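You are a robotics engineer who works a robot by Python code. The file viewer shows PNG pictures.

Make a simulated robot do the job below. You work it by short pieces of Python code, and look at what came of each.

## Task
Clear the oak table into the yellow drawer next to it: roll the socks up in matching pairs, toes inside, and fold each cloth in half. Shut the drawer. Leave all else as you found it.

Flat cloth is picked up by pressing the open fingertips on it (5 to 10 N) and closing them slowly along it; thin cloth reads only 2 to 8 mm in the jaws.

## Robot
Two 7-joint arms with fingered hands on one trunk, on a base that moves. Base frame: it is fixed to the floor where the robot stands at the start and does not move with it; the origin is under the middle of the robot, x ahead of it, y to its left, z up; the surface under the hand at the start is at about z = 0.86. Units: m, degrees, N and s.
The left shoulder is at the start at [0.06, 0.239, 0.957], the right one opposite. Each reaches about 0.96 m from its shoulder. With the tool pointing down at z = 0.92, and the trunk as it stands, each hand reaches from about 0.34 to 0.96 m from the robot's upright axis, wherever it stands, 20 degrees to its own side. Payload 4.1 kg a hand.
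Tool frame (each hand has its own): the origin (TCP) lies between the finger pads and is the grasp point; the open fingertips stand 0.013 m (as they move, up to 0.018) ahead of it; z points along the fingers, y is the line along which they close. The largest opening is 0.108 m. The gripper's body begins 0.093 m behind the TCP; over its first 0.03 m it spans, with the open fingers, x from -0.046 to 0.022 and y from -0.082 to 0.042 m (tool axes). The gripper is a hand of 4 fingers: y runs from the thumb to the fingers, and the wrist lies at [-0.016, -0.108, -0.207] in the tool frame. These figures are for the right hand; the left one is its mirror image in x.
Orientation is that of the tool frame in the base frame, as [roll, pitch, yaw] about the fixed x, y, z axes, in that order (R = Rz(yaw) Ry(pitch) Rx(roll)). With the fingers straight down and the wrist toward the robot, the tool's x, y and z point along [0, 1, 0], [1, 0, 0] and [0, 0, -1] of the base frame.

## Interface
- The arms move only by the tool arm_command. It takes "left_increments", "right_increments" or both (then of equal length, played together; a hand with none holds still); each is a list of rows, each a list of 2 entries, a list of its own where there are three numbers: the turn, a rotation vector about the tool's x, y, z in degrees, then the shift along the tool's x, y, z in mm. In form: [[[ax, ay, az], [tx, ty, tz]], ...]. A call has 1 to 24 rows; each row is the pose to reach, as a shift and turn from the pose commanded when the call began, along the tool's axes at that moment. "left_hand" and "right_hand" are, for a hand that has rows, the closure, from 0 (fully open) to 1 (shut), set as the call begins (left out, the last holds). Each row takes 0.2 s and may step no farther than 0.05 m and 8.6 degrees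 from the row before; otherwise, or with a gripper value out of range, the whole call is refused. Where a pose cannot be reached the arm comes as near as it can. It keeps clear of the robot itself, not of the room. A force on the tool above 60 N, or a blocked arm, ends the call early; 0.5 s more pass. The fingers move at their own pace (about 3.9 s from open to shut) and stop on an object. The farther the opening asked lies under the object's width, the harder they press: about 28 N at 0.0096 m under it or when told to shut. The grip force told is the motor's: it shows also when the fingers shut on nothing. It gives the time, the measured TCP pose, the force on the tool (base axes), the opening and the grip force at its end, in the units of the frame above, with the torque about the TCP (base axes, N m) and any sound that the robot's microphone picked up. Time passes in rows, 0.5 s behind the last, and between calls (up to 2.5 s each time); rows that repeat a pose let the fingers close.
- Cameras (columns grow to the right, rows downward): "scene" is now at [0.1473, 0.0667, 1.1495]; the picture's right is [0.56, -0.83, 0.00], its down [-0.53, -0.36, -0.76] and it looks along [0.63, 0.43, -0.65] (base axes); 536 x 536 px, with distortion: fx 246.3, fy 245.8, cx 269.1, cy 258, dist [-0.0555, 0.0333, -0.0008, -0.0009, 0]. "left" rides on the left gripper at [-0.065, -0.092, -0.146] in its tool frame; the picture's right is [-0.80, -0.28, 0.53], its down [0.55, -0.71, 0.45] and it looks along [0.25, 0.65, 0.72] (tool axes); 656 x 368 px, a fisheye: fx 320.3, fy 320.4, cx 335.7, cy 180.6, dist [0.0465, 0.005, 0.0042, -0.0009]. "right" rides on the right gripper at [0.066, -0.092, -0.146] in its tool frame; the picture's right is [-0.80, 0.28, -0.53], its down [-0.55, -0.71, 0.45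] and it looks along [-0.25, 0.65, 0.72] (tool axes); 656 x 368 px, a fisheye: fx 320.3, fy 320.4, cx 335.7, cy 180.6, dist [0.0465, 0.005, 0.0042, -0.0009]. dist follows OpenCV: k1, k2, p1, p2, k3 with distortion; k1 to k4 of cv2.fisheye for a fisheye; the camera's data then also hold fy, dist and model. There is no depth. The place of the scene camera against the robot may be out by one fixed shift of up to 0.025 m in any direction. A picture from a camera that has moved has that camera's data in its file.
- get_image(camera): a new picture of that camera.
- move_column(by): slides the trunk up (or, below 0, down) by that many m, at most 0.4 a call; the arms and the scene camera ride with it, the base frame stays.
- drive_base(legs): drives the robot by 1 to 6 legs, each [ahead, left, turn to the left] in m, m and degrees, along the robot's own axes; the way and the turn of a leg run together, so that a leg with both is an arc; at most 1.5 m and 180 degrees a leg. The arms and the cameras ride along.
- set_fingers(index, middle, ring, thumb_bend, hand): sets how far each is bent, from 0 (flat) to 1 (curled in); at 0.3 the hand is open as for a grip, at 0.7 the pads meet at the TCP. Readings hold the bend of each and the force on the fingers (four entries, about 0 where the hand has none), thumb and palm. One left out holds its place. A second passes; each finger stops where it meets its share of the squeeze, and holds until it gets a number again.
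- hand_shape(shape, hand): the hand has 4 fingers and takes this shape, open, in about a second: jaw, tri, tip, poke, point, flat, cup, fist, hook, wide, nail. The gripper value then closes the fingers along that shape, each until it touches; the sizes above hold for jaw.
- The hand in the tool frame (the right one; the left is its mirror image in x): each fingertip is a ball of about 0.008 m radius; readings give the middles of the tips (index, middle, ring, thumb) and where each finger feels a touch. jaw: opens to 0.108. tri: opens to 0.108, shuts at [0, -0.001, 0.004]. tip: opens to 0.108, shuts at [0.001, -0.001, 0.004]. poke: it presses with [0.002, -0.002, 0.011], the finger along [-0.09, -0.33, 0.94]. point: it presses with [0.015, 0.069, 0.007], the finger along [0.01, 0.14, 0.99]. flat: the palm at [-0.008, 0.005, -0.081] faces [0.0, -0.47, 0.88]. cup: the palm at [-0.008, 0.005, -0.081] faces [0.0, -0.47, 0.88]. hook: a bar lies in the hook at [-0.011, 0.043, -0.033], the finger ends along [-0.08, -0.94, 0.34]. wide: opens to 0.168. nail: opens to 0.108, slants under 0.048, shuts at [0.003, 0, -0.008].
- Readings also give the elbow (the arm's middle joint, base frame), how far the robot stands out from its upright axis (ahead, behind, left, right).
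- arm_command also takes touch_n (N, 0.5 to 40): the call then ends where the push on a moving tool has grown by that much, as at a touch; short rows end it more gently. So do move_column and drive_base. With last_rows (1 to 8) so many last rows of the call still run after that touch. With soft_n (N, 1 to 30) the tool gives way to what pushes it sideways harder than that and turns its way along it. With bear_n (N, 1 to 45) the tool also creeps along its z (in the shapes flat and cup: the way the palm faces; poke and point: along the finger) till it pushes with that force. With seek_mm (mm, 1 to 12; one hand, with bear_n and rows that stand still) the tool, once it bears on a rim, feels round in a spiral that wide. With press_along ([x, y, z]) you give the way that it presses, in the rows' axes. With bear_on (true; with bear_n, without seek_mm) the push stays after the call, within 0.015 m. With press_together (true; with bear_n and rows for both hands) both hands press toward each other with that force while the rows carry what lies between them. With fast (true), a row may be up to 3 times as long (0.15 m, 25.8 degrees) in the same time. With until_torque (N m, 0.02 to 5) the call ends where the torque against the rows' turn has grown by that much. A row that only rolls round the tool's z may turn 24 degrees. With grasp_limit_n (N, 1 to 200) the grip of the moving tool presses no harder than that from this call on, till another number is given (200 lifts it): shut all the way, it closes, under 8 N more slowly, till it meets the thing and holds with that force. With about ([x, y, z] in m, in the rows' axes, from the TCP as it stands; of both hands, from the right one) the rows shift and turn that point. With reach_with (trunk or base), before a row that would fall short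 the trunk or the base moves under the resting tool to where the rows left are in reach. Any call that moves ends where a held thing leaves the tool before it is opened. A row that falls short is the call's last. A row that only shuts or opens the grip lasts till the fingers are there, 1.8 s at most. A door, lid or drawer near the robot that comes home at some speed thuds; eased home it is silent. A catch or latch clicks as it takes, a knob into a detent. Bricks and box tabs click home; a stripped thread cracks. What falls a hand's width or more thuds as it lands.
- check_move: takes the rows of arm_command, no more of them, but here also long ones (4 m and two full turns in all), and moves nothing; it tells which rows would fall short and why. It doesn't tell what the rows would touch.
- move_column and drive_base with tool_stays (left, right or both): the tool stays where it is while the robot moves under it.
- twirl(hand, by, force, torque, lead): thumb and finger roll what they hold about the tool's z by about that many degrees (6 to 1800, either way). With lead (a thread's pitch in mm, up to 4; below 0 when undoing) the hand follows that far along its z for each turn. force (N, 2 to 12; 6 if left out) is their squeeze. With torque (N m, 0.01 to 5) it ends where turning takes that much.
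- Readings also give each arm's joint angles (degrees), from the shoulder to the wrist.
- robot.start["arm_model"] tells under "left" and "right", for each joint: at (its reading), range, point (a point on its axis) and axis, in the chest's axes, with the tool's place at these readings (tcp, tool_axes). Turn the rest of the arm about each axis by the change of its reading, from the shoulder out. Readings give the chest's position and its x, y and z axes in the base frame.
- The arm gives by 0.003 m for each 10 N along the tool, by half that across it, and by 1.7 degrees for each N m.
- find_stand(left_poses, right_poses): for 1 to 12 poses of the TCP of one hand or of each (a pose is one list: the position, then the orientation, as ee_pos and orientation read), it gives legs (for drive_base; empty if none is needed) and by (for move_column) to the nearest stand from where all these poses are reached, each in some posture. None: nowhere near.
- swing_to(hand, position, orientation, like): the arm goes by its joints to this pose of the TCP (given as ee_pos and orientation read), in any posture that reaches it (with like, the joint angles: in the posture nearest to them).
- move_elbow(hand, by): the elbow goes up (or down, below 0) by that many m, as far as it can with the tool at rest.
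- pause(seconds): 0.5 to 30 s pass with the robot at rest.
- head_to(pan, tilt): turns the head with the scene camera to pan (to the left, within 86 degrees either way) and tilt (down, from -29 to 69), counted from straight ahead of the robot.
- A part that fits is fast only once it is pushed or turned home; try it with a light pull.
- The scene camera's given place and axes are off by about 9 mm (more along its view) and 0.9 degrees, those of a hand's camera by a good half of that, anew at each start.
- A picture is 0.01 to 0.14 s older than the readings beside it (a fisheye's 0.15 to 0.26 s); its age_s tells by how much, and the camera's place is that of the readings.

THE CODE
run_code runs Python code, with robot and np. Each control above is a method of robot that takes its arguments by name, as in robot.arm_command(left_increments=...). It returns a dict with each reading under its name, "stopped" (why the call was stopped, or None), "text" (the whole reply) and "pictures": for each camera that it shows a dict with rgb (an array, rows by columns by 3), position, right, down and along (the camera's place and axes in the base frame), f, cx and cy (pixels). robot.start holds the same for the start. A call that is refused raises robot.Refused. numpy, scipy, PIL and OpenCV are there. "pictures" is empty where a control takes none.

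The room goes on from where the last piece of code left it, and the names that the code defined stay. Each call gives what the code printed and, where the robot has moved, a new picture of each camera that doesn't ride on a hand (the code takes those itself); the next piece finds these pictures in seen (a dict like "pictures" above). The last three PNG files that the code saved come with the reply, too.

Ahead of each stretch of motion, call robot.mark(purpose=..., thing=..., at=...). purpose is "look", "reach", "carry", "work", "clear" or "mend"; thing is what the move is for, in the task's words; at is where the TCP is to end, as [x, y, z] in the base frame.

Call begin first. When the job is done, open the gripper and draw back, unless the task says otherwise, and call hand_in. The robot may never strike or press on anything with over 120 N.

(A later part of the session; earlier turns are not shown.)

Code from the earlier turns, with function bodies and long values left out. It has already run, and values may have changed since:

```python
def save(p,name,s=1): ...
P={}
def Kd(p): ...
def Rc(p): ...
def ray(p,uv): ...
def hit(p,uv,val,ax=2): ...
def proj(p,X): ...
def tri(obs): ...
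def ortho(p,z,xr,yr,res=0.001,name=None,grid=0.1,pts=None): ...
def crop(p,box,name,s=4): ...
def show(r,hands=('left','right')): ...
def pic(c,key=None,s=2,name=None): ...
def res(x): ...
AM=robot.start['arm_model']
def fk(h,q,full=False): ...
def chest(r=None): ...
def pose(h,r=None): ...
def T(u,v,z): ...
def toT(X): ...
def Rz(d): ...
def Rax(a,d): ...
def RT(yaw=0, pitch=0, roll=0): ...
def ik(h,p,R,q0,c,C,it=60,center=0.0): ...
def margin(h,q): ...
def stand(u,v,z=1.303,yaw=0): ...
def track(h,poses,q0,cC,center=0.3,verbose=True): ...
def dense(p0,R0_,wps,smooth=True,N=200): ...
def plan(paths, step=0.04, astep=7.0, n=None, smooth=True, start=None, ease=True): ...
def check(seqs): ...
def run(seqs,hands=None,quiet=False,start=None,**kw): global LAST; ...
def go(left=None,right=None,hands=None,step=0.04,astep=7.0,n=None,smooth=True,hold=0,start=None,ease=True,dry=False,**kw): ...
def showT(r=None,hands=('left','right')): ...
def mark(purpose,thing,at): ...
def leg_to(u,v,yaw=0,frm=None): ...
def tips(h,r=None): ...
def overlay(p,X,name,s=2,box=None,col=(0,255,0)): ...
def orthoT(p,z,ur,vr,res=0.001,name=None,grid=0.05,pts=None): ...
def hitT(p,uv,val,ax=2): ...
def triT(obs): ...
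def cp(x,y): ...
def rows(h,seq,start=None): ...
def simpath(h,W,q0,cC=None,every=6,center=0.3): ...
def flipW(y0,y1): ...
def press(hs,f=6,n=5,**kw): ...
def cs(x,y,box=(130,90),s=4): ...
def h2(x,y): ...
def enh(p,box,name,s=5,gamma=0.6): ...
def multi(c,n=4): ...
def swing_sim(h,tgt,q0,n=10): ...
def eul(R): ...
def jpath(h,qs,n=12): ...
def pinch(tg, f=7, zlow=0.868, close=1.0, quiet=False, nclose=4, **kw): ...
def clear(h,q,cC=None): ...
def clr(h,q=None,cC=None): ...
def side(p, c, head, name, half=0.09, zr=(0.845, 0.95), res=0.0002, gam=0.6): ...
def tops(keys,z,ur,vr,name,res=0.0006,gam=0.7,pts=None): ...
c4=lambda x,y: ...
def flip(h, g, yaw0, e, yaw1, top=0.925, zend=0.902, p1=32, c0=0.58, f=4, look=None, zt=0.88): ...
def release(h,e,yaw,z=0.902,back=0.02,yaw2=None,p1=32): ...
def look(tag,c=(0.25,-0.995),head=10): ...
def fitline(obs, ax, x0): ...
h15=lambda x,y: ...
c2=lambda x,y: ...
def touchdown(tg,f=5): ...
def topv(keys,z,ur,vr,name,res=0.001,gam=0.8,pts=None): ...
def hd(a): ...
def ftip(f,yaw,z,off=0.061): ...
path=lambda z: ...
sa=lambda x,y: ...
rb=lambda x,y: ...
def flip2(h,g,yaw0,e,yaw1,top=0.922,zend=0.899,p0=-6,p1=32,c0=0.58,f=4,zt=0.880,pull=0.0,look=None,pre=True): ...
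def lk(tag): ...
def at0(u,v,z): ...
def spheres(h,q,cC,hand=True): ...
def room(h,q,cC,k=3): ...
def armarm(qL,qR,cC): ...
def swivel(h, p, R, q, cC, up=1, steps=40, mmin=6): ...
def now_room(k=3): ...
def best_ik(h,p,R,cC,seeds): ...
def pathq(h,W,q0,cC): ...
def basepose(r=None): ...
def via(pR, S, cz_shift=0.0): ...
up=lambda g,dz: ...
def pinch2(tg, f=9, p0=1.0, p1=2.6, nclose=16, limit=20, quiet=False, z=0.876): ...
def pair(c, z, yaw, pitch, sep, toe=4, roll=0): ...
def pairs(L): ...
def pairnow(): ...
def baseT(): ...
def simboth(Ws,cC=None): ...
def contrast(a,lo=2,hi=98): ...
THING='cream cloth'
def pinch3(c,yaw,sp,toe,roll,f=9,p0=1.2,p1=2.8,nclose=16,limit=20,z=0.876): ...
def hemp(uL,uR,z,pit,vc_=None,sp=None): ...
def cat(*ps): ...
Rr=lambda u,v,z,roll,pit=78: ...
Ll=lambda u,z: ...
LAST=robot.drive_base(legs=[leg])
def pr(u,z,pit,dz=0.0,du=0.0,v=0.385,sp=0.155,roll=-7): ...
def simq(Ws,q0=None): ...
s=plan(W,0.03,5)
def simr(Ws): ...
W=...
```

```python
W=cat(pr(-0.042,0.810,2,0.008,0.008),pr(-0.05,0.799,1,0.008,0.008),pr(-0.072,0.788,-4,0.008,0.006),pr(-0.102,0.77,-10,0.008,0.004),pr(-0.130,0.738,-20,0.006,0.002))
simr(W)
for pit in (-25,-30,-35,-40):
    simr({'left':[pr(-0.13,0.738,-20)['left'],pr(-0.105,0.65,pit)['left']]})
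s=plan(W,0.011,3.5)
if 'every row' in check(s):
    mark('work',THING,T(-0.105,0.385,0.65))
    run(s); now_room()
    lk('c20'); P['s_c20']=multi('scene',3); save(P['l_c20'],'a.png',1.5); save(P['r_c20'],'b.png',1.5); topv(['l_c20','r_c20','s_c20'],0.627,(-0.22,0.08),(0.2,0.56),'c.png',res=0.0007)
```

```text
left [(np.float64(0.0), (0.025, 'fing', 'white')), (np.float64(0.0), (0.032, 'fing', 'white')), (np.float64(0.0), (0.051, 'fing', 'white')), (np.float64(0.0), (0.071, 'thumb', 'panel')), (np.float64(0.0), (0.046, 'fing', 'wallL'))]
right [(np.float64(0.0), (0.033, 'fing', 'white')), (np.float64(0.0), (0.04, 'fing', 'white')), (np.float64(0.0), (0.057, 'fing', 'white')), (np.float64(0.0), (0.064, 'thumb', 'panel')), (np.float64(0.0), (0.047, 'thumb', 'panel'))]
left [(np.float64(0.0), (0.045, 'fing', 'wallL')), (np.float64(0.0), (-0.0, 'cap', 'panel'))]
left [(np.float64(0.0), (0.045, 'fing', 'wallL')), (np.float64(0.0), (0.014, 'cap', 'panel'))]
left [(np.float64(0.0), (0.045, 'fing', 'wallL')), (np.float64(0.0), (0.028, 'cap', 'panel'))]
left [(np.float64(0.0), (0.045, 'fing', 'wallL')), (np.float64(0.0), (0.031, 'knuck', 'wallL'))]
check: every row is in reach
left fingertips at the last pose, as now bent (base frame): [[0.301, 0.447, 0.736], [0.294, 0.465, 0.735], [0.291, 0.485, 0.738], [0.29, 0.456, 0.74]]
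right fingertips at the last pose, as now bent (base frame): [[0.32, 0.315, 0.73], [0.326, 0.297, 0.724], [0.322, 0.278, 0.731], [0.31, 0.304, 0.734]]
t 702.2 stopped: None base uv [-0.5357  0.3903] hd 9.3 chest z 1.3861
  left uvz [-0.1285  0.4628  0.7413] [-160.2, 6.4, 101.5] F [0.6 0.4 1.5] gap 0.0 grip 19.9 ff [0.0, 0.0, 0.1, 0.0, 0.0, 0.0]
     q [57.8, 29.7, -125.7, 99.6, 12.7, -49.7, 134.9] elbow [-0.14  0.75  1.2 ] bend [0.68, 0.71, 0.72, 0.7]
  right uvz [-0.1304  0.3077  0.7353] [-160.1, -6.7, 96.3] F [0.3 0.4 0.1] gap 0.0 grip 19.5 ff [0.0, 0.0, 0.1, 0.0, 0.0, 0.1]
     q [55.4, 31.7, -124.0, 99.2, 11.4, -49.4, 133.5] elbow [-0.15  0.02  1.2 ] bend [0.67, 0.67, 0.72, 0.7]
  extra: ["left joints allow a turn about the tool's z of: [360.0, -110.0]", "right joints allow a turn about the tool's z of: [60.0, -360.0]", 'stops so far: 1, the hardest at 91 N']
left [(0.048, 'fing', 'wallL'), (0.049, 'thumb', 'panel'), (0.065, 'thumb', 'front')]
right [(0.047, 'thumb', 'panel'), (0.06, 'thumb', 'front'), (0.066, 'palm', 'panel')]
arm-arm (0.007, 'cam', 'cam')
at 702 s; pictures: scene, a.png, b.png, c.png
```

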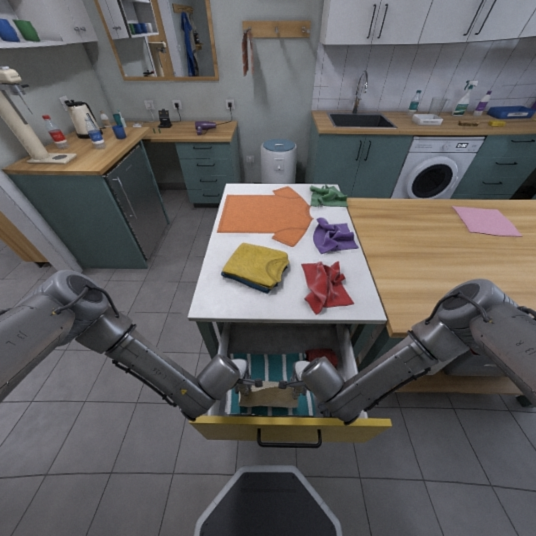

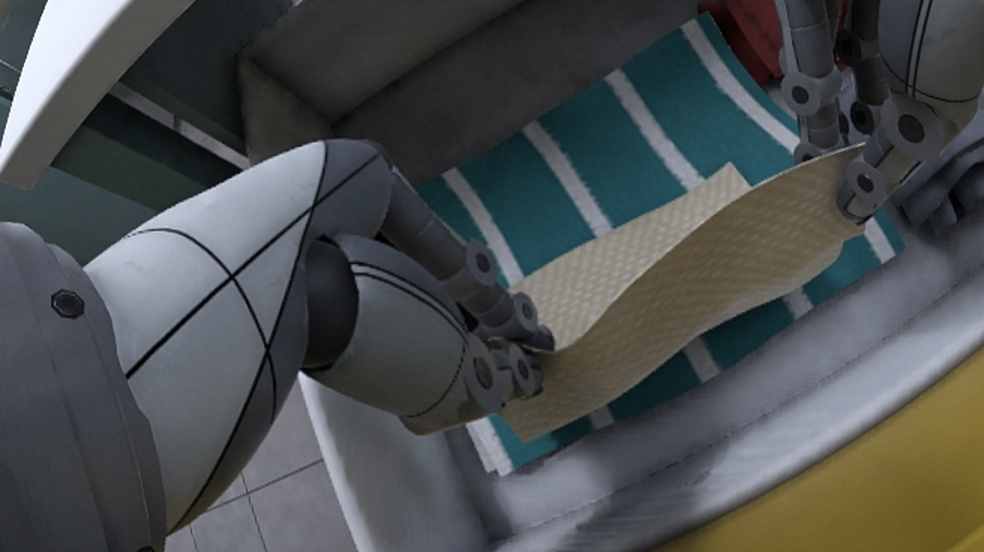

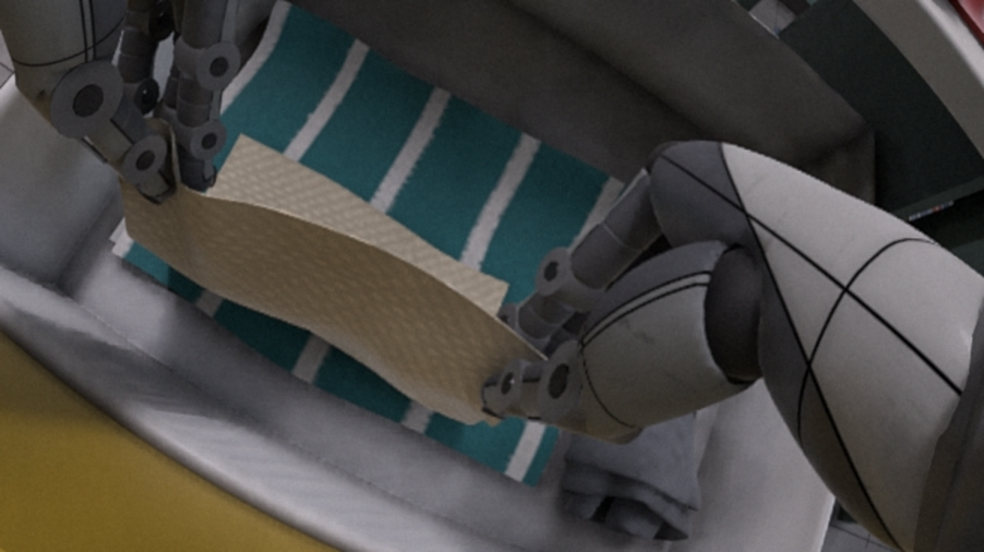

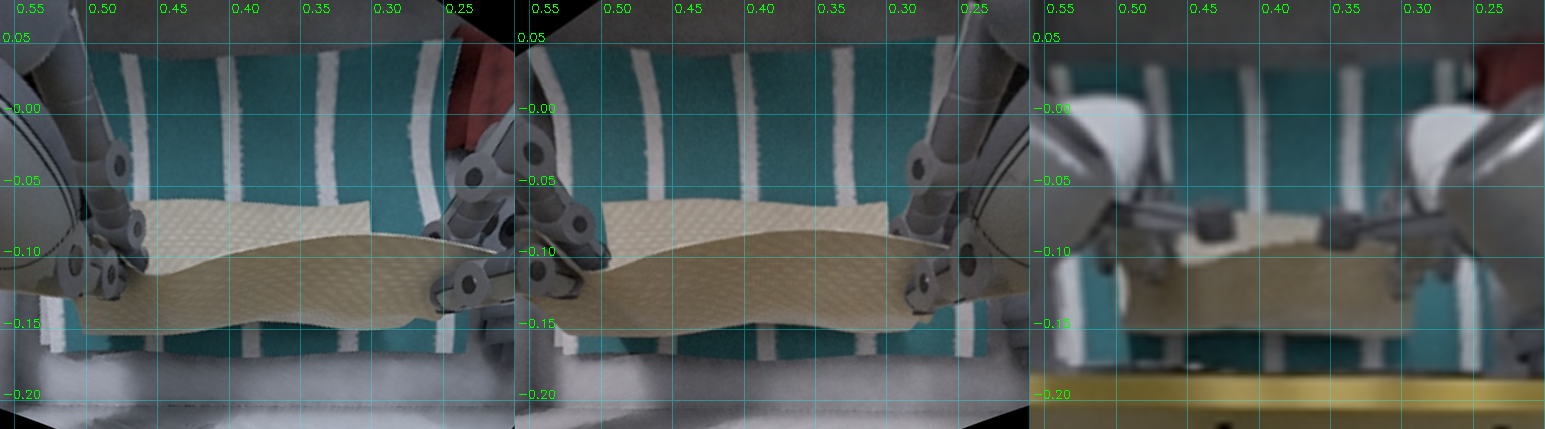

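```python
for k,pp,h in (('r_c20',[[547,358],[520,335],[497,318]],'right'),('l_c20',[[865,143],[830,152]],'right'),('l_c20',[[497,341],[520,343],[550,350]],'left'),('r_c20',[[175,135],[178,170],[185,187]],'left')):
    p,R=pose(h); cam=P[k]; d=ray(cam,np.array(pp)/1.5)@R; o=(np.array(cam['position'])-p)@R
    print(k,h,np.round(o+d*((0.0-o[1])/d[:,1])[:,None],4).tolist())
W=cat(pr(-0.127,0.70,-27,0.003,0.004,v=0.389),pr(-0.112,0.67,-33,0.001,0.006,v=0.393),pr(-0.097,0.652,-34,0,0.007,v=0.394))
simr(W)
s=plan(W,0.011,3.5)
if 'every row' in check(s):
    run(s); now_room()
    lk('c21'); P['s_c21']=multi('scene',3); save(P['l_c21'],'a.png',1.5); save(P['r_c21'],'b.png',1.5); topv(['l_c21','r_c21','s_c21'],0.627,(-0.22,0.08),(0.2,0.56),'c.png',res=0.0007)
```

```text
r_c20 right [[-0.005, 0.0, -0.0186], [0.0092, 0.0, -0.0214], [0.0196, 0.0, -0.0224]]
l_c20 right [[-0.007, 0.0, -0.0168], [0.013, 0.0, -0.0214]]
l_c20 left [[-0.0094, 0.0, -0.0174], [-0.0138, 0.0, -0.0086], [-0.0184, 0.0, 0.0066]]
r_c20 left [[-0.0121, 0.0, -0.0172], [-0.0096, 0.0, 0.0009], [-0.0115, 0.0, 0.0091]]
left [(np.float64(0.0), (0.032, 'knuck', 'wallL')), (np.float64(0.0), (0.023, 'knuck', 'wallL')), (np.float64(0.0), (0.022, 'knuck', 'wallL'))]
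right [(np.float64(0.0), (0.043, 'cap', 'panel')), (np.float64(0.0), (0.032, 'cap', 'panel')), (np.float64(0.0), (0.029, 'cap', 'panel'))]
check: every row is in reach
left fingertips at the last pose, as now bent (base frame): [[0.333, 0.461, 0.646], [0.326, 0.479, 0.646], [0.324, 0.498, 0.649], [0.324, 0.469, 0.652]]
right fingertips at the last pose, as now bent (base frame): [[0.347, 0.328, 0.646], [0.352, 0.31, 0.64], [0.349, 0.291, 0.648], [0.338, 0.318, 0.654]]
t 705.5 stopped: None base uv [-0.5357  0.3903] hd 9.3 chest z 1.3868
  left uvz [-0.0939  0.472   0.6515] [-145.5, 5.9, 103.0] F [0.3 0.8 0.7] gap 0.0 grip 20.3 ff [0.1, 0.0, 0.0, 0.1, 0.1, 0.0]
     q [54.2, 19.9, -124.9, 72.2, 48.5, -27.7, 104.8] elbow [-0.15  0.69  1.16] bend [0.67, 0.71, 0.72, 0.7]
  right uvz [-0.1018  0.3167  0.6516] [-145.6, -5.8, 95.3] F [-0.3 -0.2 -1.3] gap 0.0 grip 19.9 ff [0.0, 0.0, 0.0, 0.1, 0.1, 0.0]
     q [54.5, 19.5, -126.3, 73.4, 45.9, -27.7, 109.1] elbow [-0.15  0.09  1.17] bend [0.67, 0.67, 0.72, 0.7]
  extra: ["left joints allow a turn about the tool's z of: [60.0, -50.0]", "right joints allow a turn about the tool's z of: [50.0, -70.0]", 'stops so far: 1, the hardest at 91 N']
left [(0.023, 'knuck', 'wallL'), (0.024, 'palm', 'wallL'), (0.033, 'fing', 'wallL')]
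right [(0.028, 'cap', 'panel'), (0.048, 'fore', 'panel'), (0.079, 'thumb', 'front')]
arm-arm (0.008, 'cam', 'cam')
at 706 s; pictures: scene, a.png, b.png, c.png
```

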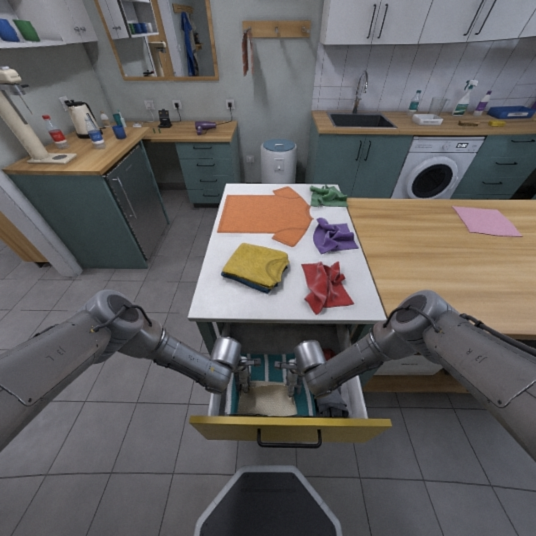

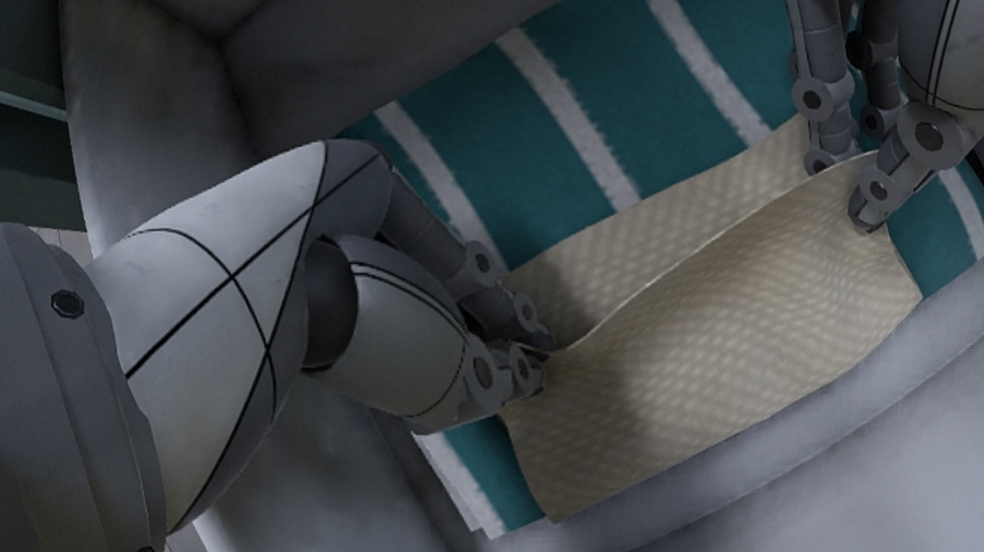

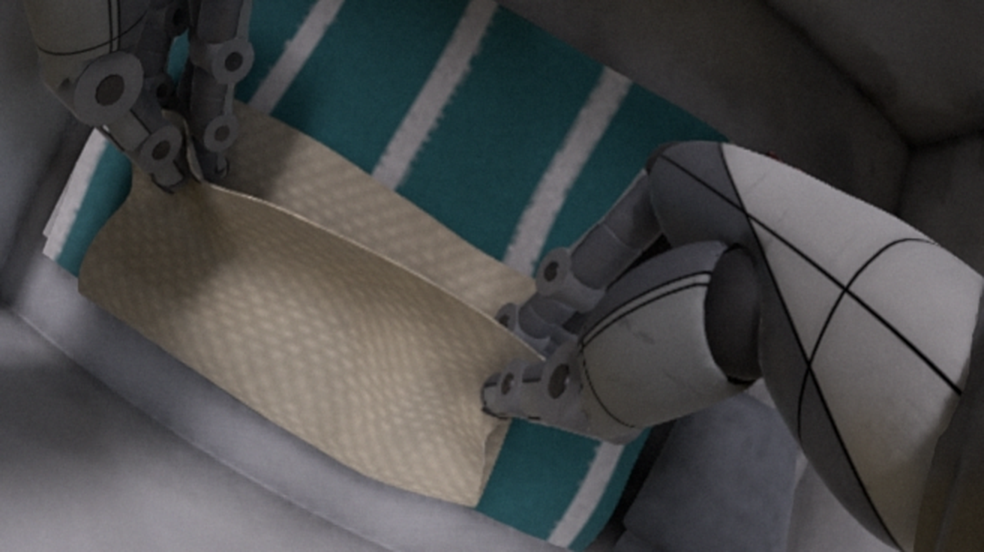

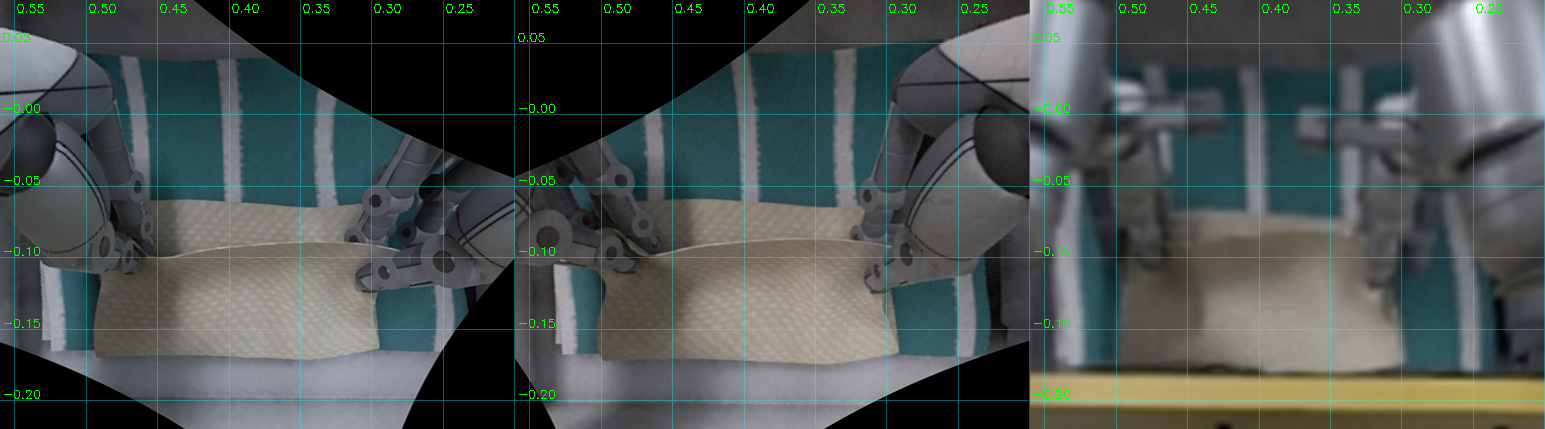

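```python
go(**cat(pr(-0.087,0.651,-33,0,0.007,v=0.395)),n=2,quiet=True)
mark('clear',THING,T(-0.07,0.393,0.89))
W=cat(pr(-0.074,0.664,-31,0,0.005,v=0.395)); simr(W)
go(**W,n=7,hold=1,hands={'left':0.5,'right':0.5},quiet=True)
W=cat(pr(-0.064,0.69,-26,0,0.0,v=0.394),pr(-0.075,0.76,-18,0,0,v=0.393)); simr(W)
go(**W,step=0.02); now_room()
lk('c22'); P['s_c22']=multi('scene',3); save(P['l_c22'],'a.png',1.5); save(P['r_c22'],'b.png',1.5); topv(['l_c22','r_c22','s_c22'],0.63,(-0.22,0.08),(0.2,0.56),'c.png',res=0.0007)
```

```text
left [(np.float64(0.0), (0.021, 'knuck', 'wallL'))]
right [(np.float64(0.0), (0.044, 'cap', 'panel'))]
left [(np.float64(0.0), (0.024, 'knuck', 'wallL')), (np.float64(0.0), (0.044, 'knuck', 'white'))]
right [(np.float64(0.0), (0.039, 'palm', 'white')), (np.float64(0.0), (0.044, 'knuck', 'white'))]
t 710.2 stopped: None base uv [-0.5358  0.3903] hd 9.3 chest z 1.3857
  left uvz [-0.0753  0.4714  0.7599] [-161.8, 6.5, 101.3] F [-0.3  0.8 -0.8] gap 0.0548 grip 0.0 ff [0.1, 0.1, 0.0, 0.1, 0.0, 0.0]
     q [55.5, 33.7, -115.9, 98.0, 17.3, -49.4, 122.3] elbow [-0.15  0.77  1.2 ] bend [0.5, 0.5, 0.5, 0.5]
  right uvz [-0.0751  0.315   0.7599] [-162.0, -6.8, 96.7] F [-1.2 -0.5 -1. ] gap 0.054 grip 0.0 ff [0.1, 0.1, 0.0, 0.0, 0.0, 0.0]
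     q [56.6, 33.1, -117.7, 97.9, 16.8, -49.0, 125.1] elbow [-0.14  0.02  1.21] bend [0.5, 0.5, 0.5, 0.51]
  extra: ["left joints allow a turn about the tool's z of: [140.0, -60.0]", "right joints allow a turn about the tool's z of: [60.0, -150.0]", 'stops so far: 1, the hardest at 91 N']
left [(0.046, 'knuck', 'white'), (0.053, 'fing', 'wallL'), (0.056, 'fing', 'white')]
right [(0.046, 'knuck', 'white'), (0.057, 'fing', 'white'), (0.059, 'palm', 'white')]
arm-arm (0.008, 'cam', 'cam')
at 710 s; pictures: scene, a.png, b.png, c.png
```

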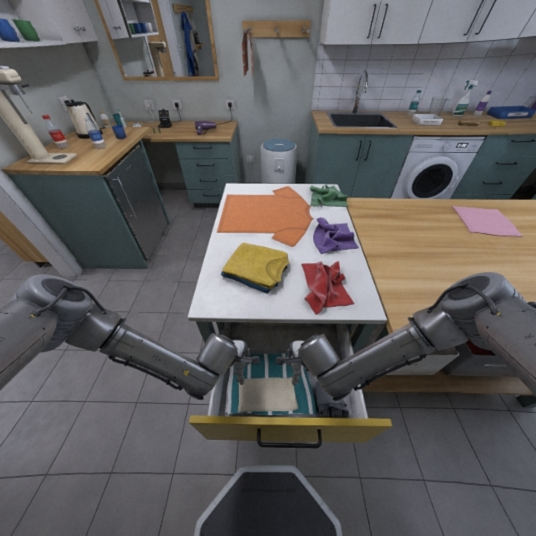

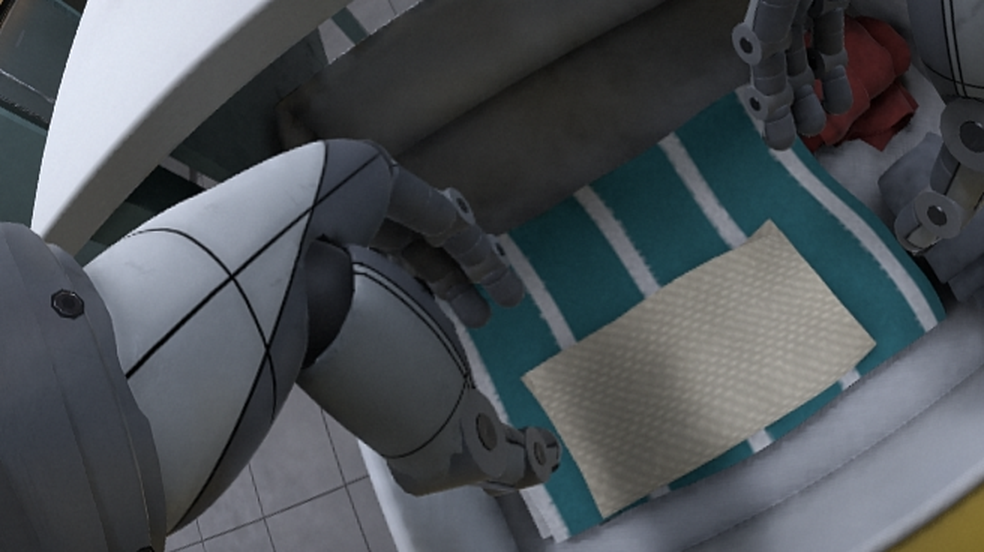

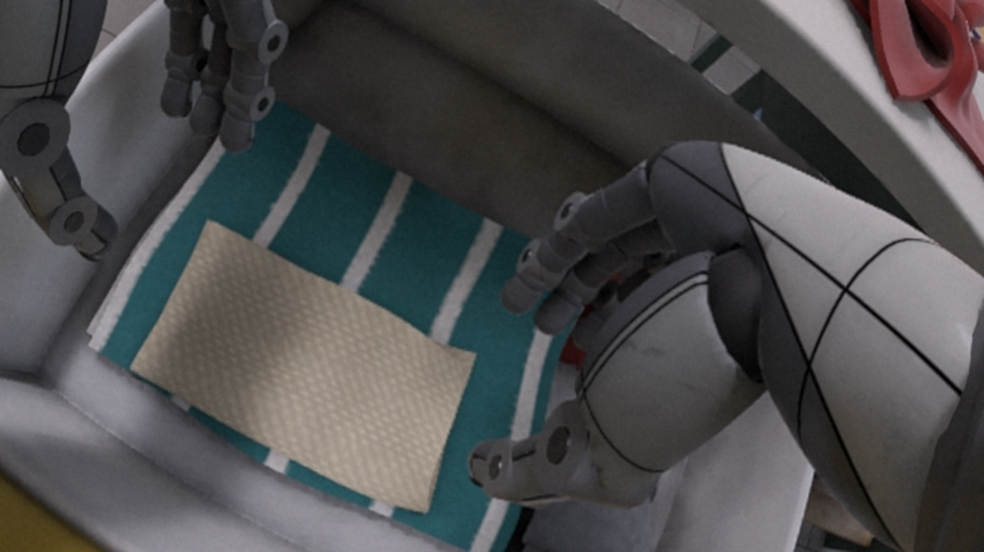

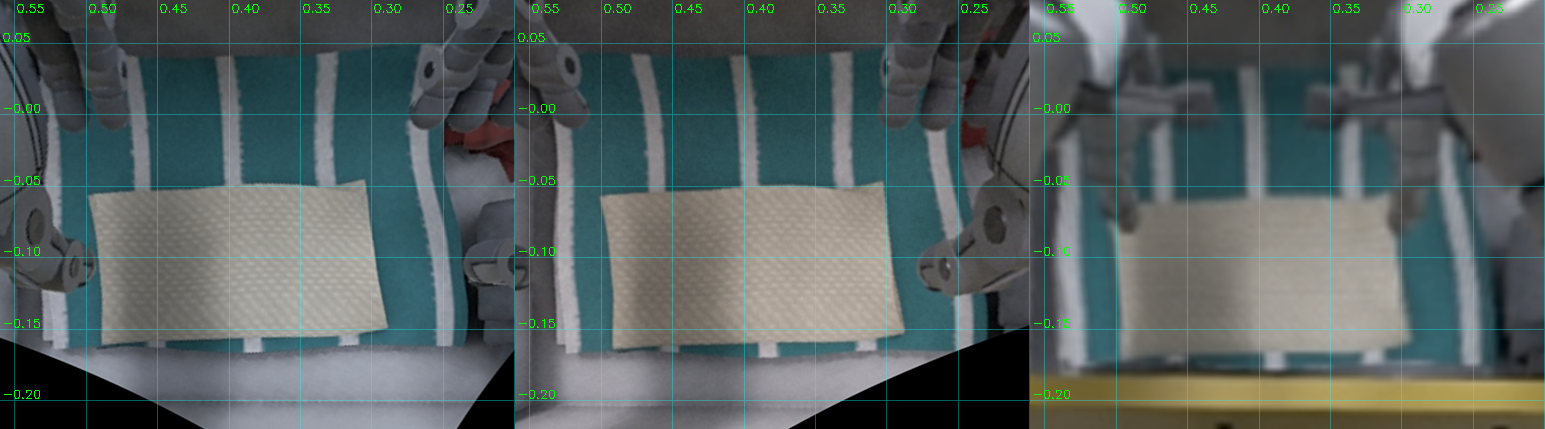

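```python
THING='pink cloth'
b,_=baseT()
W=cat(pr(-0.075,0.88,-12,v=0.392),pr(-0.02,0.975,-6,v=0.39),pr(0.07,1.0,-3,v=0.39,sp=0.16))
simr(W)
for ub in (-0.325,):
    for zc in (1.385,1.33):
        cC=stand(ub,-0.645,zc)
        for h,(u,v) in (('left',(0.497,-0.565)),('right',(0.476,-0.72))):
            R=RT(-7.7,-2.5,-5 if h=='left' else 5)
            q,e=ik(h,T(u,v,0.877),R,[60,35,-110,70,10,-40,115],*cC,it=150); print(ub,zc,h,round(e,4),np.round(q))
print(AM['left']['range'])
mark('reach',THING,T(0.49,-0.645,0.89))
s=plan(W,0.035)
if 'every row' in check(s):
    run(s,hands={'left':0.0,'right':0.0})
```

```text
left [(np.float64(0.0), (0.073, 'fing', 'white')), (np.float64(0.0), (0.146, 'fing', 'white')), (np.float64(0.0), (0.173, 'fing', 'white'))]
right [(np.float64(0.0), (0.073, 'fing', 'white')), (np.float64(0.0), (0.146, 'fing', 'white')), (np.float64(0.0), (0.173, 'fing', 'white'))]
-0.325 1.385 left 0.0 [  73.   12. -120.   37.   85.  -19.   56.]
-0.325 1.385 right 0.0 [  71.   17. -112.   50.   53.  -33.   94.]
-0.325 1.33 left 0.0 [  79.   21. -118.   53.   71.  -22.   71.]
-0.325 1.33 right 0.0 [  77.   23. -111.   61.   53.  -37.   97.]
[[-66.0, 170.0], [-23.0, 147.0], [-147.0, 147.0], [2.0, 144.0], [-164.0, 164.0], [-115.0, 115.0], [-172.0, 172.0]]
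check: every row is in reach
left fingertips at the last pose, as now bent (base frame): [[0.528, 0.492, 0.995], [0.525, 0.511, 0.993], [0.523, 0.528, 0.994], [0.457, 0.493, 0.998]]
right fingertips at the last pose, as now bent (base frame): [[0.55, 0.354, 0.994], [0.554, 0.336, 0.993], [0.557, 0.318, 0.995], [0.483, 0.332, 0.999]]
t 713.3 stopped: None base uv [-0.5358  0.3903] hd 9.3 chest z 1.385
  left uvz [0.0709 0.4697 0.9994] [-177.0, 7.1, 99.3] F [-0.2  1.2  0.4] gap 0.1048 grip 0.0 ff [0.0, 0.0, 0.0, 0.0, 0.0, 0.1]
     q [78.3, 46.2, -109.1, 114.7, 27.0, -56.9, 117.3] elbow [-0.11  0.8   1.37] bend [0.32, 0.3, 0.3, 0.32]
  right uvz [0.0711 0.3118 0.9995] [-176.9, -6.7, 99.0] F [-0.7 -0.7 -0.7] gap 0.1051 grip 0.0 ff [0.0, 0.0, 0.1, 0.0, 0.1, 0.1]
     q [80.1, 46.1, -111.3, 114.9, 27.0, -56.3, 118.9] elbow [-0.1  -0.02  1.38] bend [0.3, 0.3, 0.3, 0.31]
  extra: ["left joints allow a turn about the tool's z of: [360.0, -60.0]", "right joints allow a turn about the tool's z of: [90.0, -360.0]", 'stops so far: 1, the hardest at 91 N']
at 713 s; pictures: scene
```

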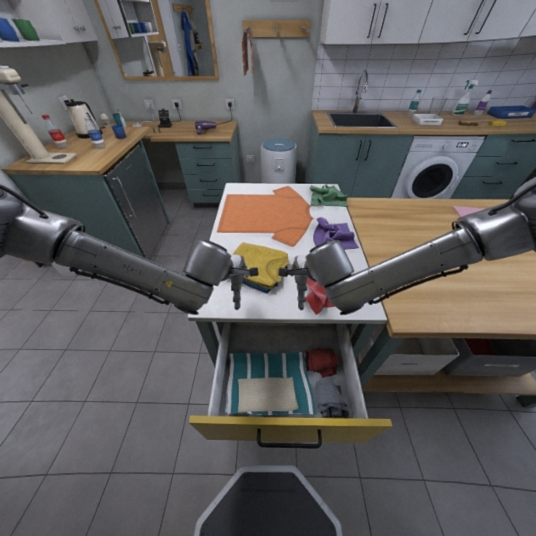

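```python
leg=leg_to(-0.33,-0.645,0); print(leg)
LAST=robot.drive_base(legs=[leg]); showT(LAST)
lk('p0'); P['s_p0']=multi('scene',3)
save(P['l_p0'],'a.png',1.5); save(P['r_p0'],'b.png',1.5)
topv(['l_p0','r_p0','s_p0'],0.862,(0.42,0.8),(-0.84,-0.48),'c.png',res=0.0007)
```

```text
[0.2031, -1.0359, -0.3]
t 718.4 stopped: None base uv [-0.3212 -0.6036] hd 10.2 chest z 1.385
  left uvz [ 0.2854 -0.5176  0.9991] [-177.0, 7.0, 100.2] F [-0.2  1.5  1.3] gap 0.1048 grip 0.1 ff [0.0, 0.0, 0.0, 0.0, 0.0, 0.1]
     q [78.3, 46.2, -109.1, 114.8, 26.9, -57.0, 117.3] elbow [ 0.1  -0.19  1.37] bend [0.32, 0.3, 0.3, 0.32]
  right uvz [ 0.2882 -0.6757  0.9993] [-176.9, -6.8, 99.8] F [-0.7 -0.5  0. ] gap 0.1051 grip 0.0 ff [0.0, 0.1, 0.0, 0.0, 0.0, 0.0]
     q [80.0, 46.2, -111.3, 115.0, 27.0, -56.3, 118.9] elbow [ 0.12 -1.    1.38] bend [0.3, 0.3, 0.3, 0.31]
  extra: ['stops so far: 1, the hardest at 91 N']
at 718 s; pictures: scene, a.png, b.png, c.png
```

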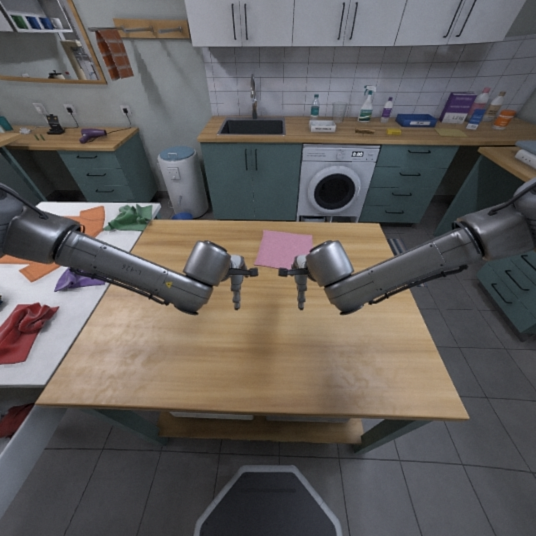

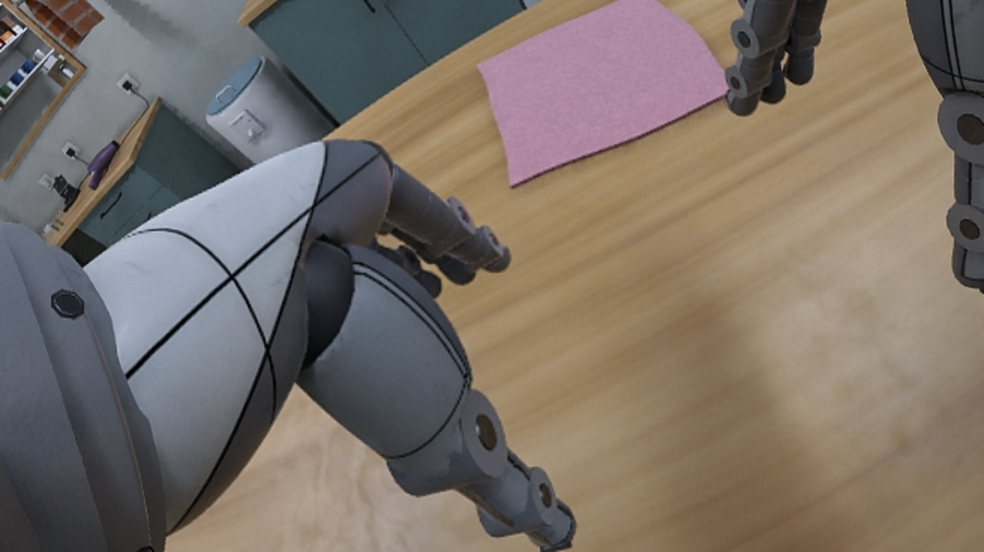

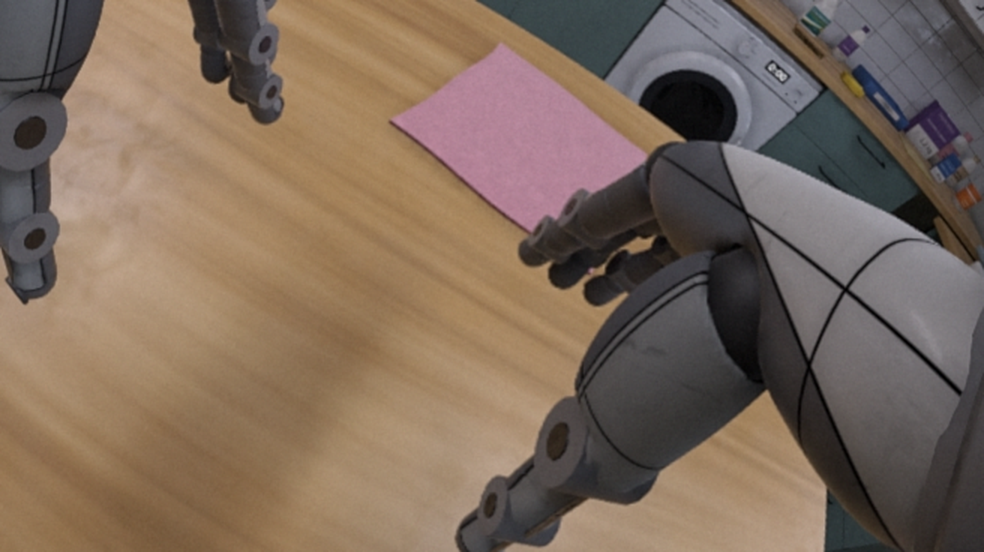

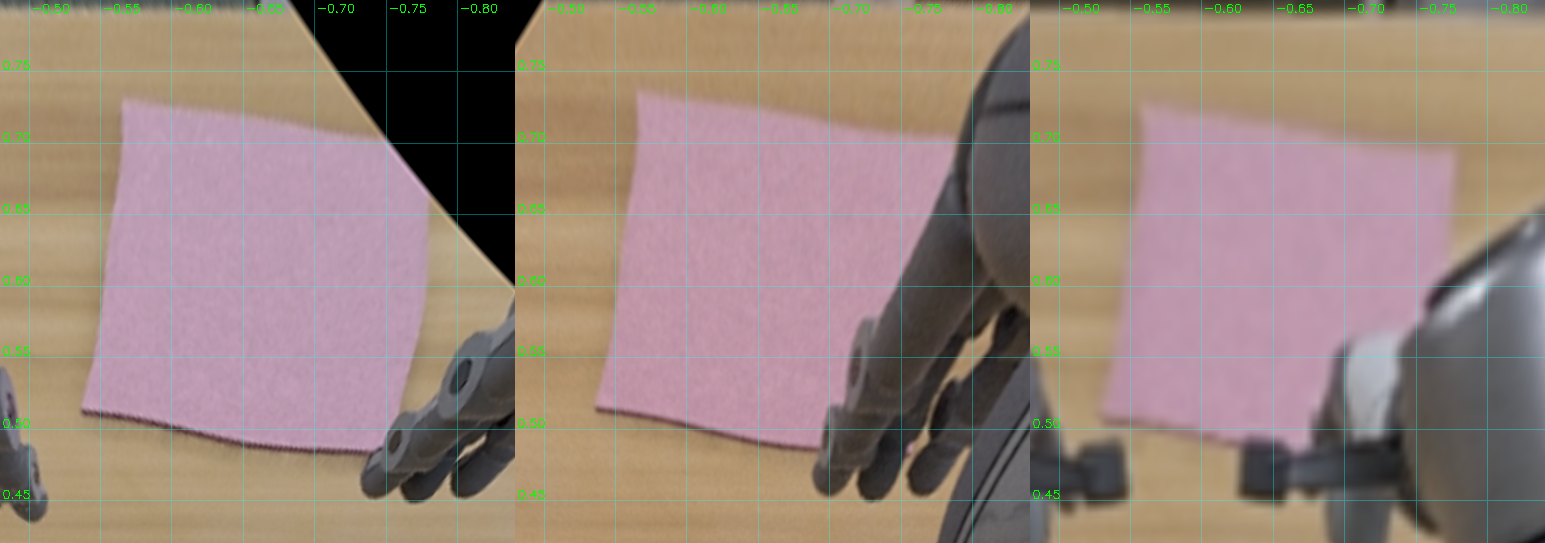

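```python
print([l for l in LAST['text'].split('\n') if any(w in l for w in ('sound','bump','stop','heard','touch'))])
cp=(0.484,-0.6424); yp=-7.8
W=pairs([((0.42,-0.628),0.955,-5,-3,0.155,2,-6),(cp,0.892,yp,-3,0.152,4,-4.5)])
simr(W)
s=plan(W,0.035)
if 'every row' in check(s):
    run(s)
    lk('p1'); tp=np.vstack([toT(tips(h)) for h in ('left','right')]); print(np.round(tp,4))
    topv(['l_p1','r_p1'],0.862,(0.40,0.76),(-0.82,-0.48),'c.png',res=0.0006,pts=tp)
```

```text
['stops so far: 1, the hardest at 91 N']
left [(np.float64(0.0), (0.127, 'fing', 'oak')), (np.float64(0.0), (0.065, 'fing', 'oak'))]
right [(np.float64(0.0), (0.127, 'fing', 'oak')), (np.float64(0.0), (0.065, 'fing', 'oak'))]
check: every row is in reach
left fingertips at the last pose, as now bent (base frame): [[1.128, -0.472, 0.886], [1.135, -0.455, 0.885], [1.136, -0.436, 0.888], [1.012, -0.45, 0.893]]
right fingertips at the last pose, as now bent (base frame): [[1.136, -0.597, 0.887], [1.139, -0.615, 0.886], [1.14, -0.634, 0.887], [1.016, -0.624, 0.894]]
t 721.1 stopped: None base uv [-0.3212 -0.6032] hd 10.2 chest z 1.385
  left uvz [ 0.4976 -0.5668  0.8907] [-177.0, 4.7, 87.3] F [0.1 1.4 0.7] gap 0.1048 grip 0.1 ff [0.0, 0.1, 0.0, 0.0, 0.0, 0.1]
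     q [75.7, 10.5, -117.5, 40.5, 81.5, -20.9, 57.1] elbow [ 0.13 -0.4   1.28] bend [0.32, 0.3, 0.3, 0.32]
  right uvz [ 0.4733 -0.7156  0.8929] [-177.1, -4.4, 95.3] F [-0.8 -0.8 -0.6] gap 0.1051 grip 0.1 ff [0.0, 0.0, 0.0, 0.0, 0.1, 0.0]
     q [73.8, 28.1, -114.1, 63.8, 46.3, -31.6, 98.6] elbow [ 0.14 -0.91  1.3 ] bend [0.3, 0.3, 0.3, 0.31]
  extra: ["left joints allow a turn about the tool's z of: [0.0, -30.0]", "right joints allow a turn about the tool's z of: [40.0, -50.0]", 'stops so far: 1, the hardest at 91 N']
[[ 0.5507 -0.5861  0.8831]
 [ 0.5597 -0.5706  0.8832]
 [ 0.5635 -0.5522  0.8851]
 [ 0.4384 -0.546   0.892 ]
 [ 0.5345 -0.7098  0.886 ]
 [ 0.5335 -0.7287  0.8851]
 [ 0.5324 -0.7474  0.8872]
 [ 0.4127 -0.7187  0.894 ]]
at 721 s; pictures: scene, c.png
```

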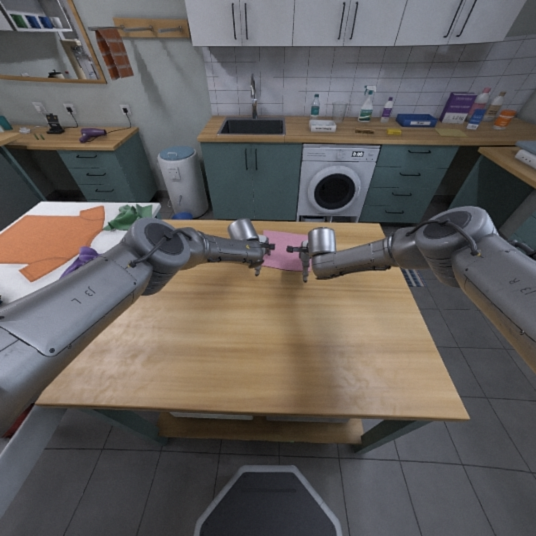

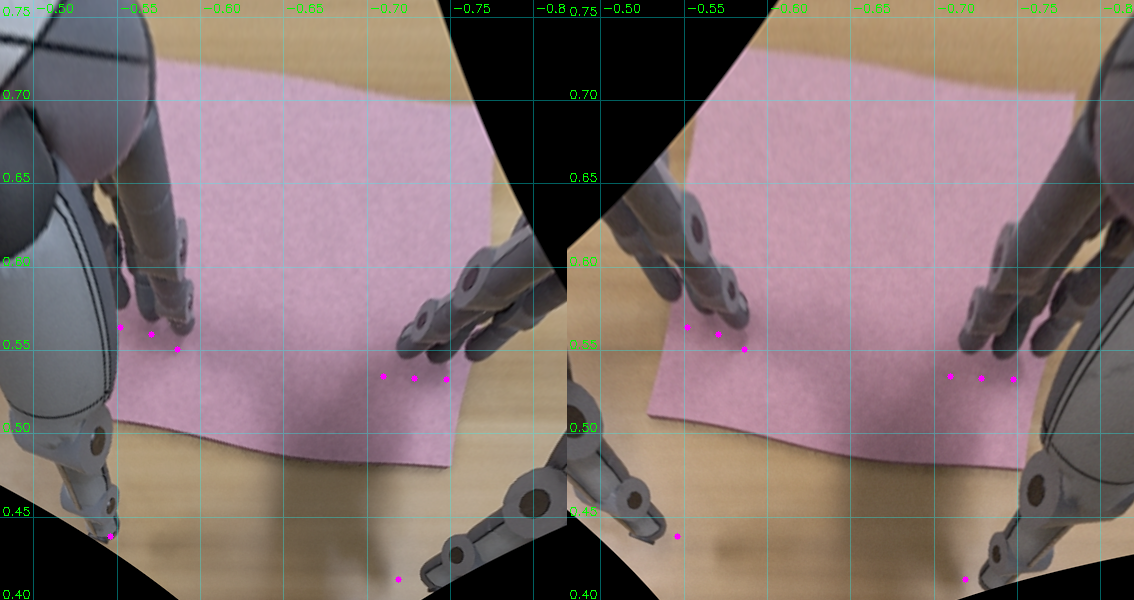

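```python
mark('work',THING,T(-0.04,-0.61,0.879))
a=pairs([(cp,0.884,yp,-3,0.152,4,-4.5),(cp,0.870,yp,-3,0.152,4,-4.5)])
go(**a,step=0.004,ease=False,smooth=False,touch_n=5,quiet=True); print([np.round(toT(pose(h)[0]),4) for h in a],LAST['stopped'])
press(['left','right'],4,n=4,quiet=True)
zz={h:pose(h)[0][2] for h in a}; print(zz)
W=pairs([((0.36,-0.628),0.88,-3,-3,0.152,4,-4.5),((0.12,-0.607),0.88,0,-3,0.152,4,-4.5)])
W={h:[(np.r_[p[:2],zz[h]],R) for p,R in W[h]] for h in W}
s=plan(W,n=24)
if 'every row' in check(s):
    run(s,bear_n=4,bear_on=True)
    lk('p2'); P['s_p2']=multi('scene',2); tp=np.vstack([toT(tips(h)) for h in ('left','right')]); print(np.round(tp,4))
    topv(['l_p2','r_p2','s_p2'],0.862,(0.05,0.41),(-0.78,-0.44),'c.png',res=0.0007,pts=tp)
```

```text
[array([ 0.4964, -0.5675,  0.8793]), array([ 0.4749, -0.7183,  0.8793])] stopped in row 6 (left hand): the force on the tool changed by as much as was asked; the commanded pose now lies on the row's line, as far along as the tool got
{'left': np.float64(0.8801), 'right': np.float64(0.8792)}
check: every row is in reach
left fingertips at the last pose, as now bent (base frame): [[0.753, -0.488, 0.876], [0.755, -0.47, 0.874], [0.753, -0.452, 0.878], [0.632, -0.483, 0.884]]
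right fingertips at the last pose, as now bent (base frame): [[0.779, -0.611, 0.874], [0.784, -0.629, 0.872], [0.787, -0.647, 0.874], [0.664, -0.653, 0.882]]
t 729.2 stopped: None base uv [-0.3212 -0.6032] hd 10.2 chest z 1.3851
  left uvz [ 0.1155 -0.5307  0.8808] [-176.9, 3.8, 95.4] F [-0.6  1.9  1.7] gap 0.1046 grip 0.0 ff [0.1, 0.0, 0.0, 0.0, 0.0, 0.0]
     q [52.6, 39.9, -108.4, 121.3, 2.6, -75.8, 116.7] elbow [ 0.04 -0.18  1.21] bend [0.31, 0.31, 0.3, 0.32]
  right uvz [ 0.1188 -0.6816  0.8799] [-176.8, -4.8, 102.6] F [ 0.2 -0.9  2.4] gap 0.105 grip 0.1 ff [0.0, 0.1, 0.1, 0.1, 0.1, 0.1]
     q [51.2, 43.0, -108.0, 122.1, 1.1, -74.5, 117.9] elbow [ 0.05 -1.04  1.21] bend [0.3, 0.3, 0.3, 0.31]
  extra: ['left_still pressing with: 4', 'right_still pressing with: 4', "left joints allow a turn about the tool's z of: [360.0, -50.0]", "right joints allow a turn about the tool's z of: [50.0, -360.0]", 'stops so far: 1, the hardest at 91 N']
[[ 0.1734 -0.5428  0.8743]
 [ 0.1763 -0.5249  0.8732]
 [ 0.1787 -0.5068  0.8755]
 [ 0.054  -0.5185  0.8823]
 [ 0.1788 -0.668   0.8728]
 [ 0.1808 -0.6865  0.872 ]
 [ 0.1815 -0.7055  0.8736]
 [ 0.0591 -0.6924  0.8813]]
at 729 s; pictures: scene, c.png
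```

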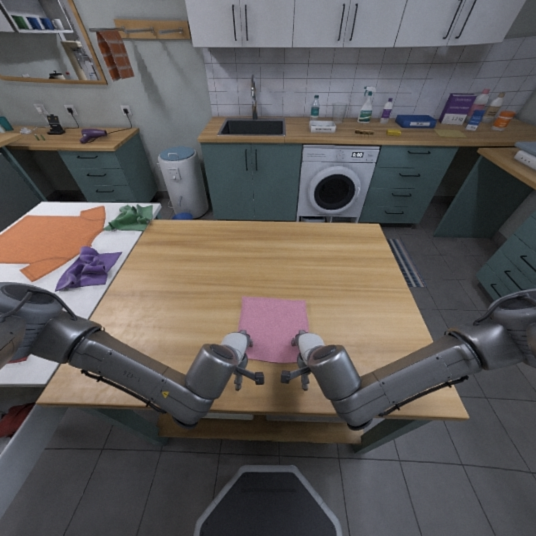

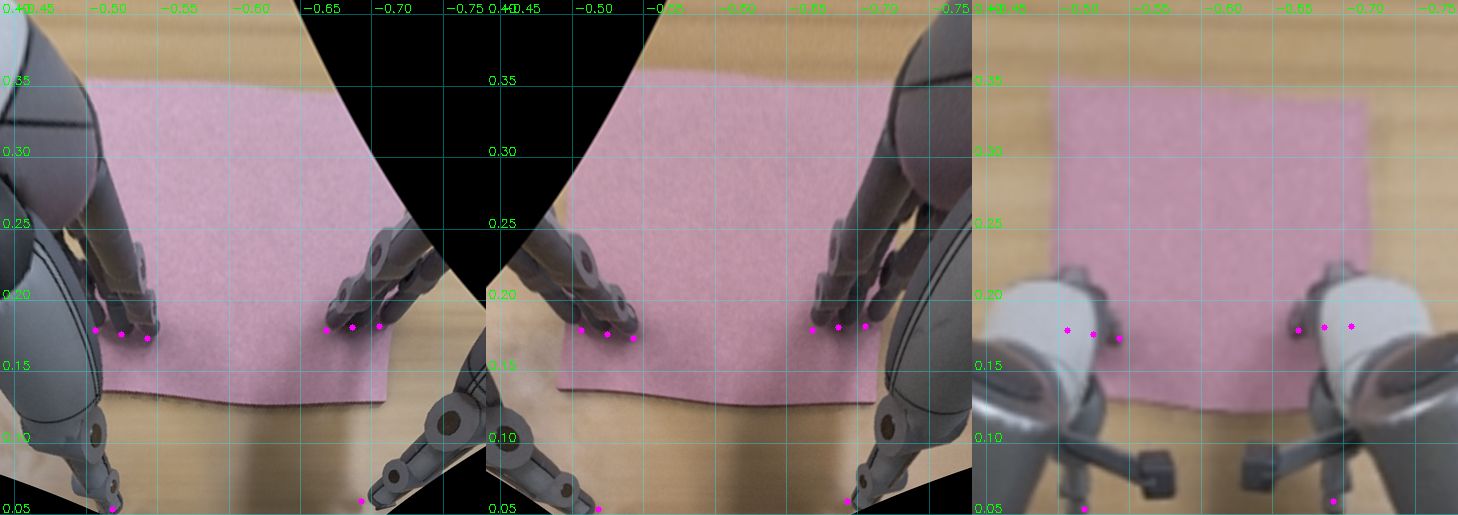

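```python
LAST=robot.drive_base(legs=[[-0.14,0.0,0.0]]); showT(LAST)
lk('p3'); P['s_p3']=multi('scene',2); tp=np.vstack([toT(tips(h)) for h in ('left','right')]); print(np.round(tp,4))
topv(['l_p3','r_p3','s_p3'],0.862,(-0.1,0.26),(-0.78,-0.44),'c.png',res=0.0007,pts=tp)
```

```text
t 731.2 stopped: None base uv [-0.4582 -0.6062] hd 10.4 chest z 1.3851
  left uvz [-0.0222 -0.5335  0.8805] [-176.8, 3.9, 95.4] F [-0.3  1.1  3.1] gap 0.105 grip 0.2 ff [0.0, 0.1, 0.0, 0.0, 0.1, 0.0]
     q [52.6, 39.9, -108.4, 121.2, 2.7, -75.6, 116.7] elbow [-0.1  -0.18  1.21] bend [0.31, 0.3, 0.3, 0.32]
  right uvz [-0.0189 -0.684   0.8798] [-176.8, -4.8, 102.6] F [-2.   0.4  4.3] gap 0.1047 grip 0.0 ff [0.1, 0.0, 0.0, 0.0, 0.0, 0.1]
     q [51.3, 43.0, -108.0, 122.0, 1.2, -74.4, 117.9] elbow [-0.09 -1.04  1.21] bend [0.3, 0.3, 0.3, 0.31]
  extra: ['stops so far: 1, the hardest at 91 N']
[[ 0.0367 -0.5458  0.8736]
 [ 0.0401 -0.5276  0.8731]
 [ 0.041  -0.5096  0.8751]
 [-0.0838 -0.5213  0.8821]
 [ 0.041  -0.6703  0.8727]
 [ 0.0416 -0.6883  0.8716]
 [ 0.0438 -0.7078  0.8735]
 [-0.0787 -0.6948  0.8812]]
at 731 s; pictures: scene, c.png
```

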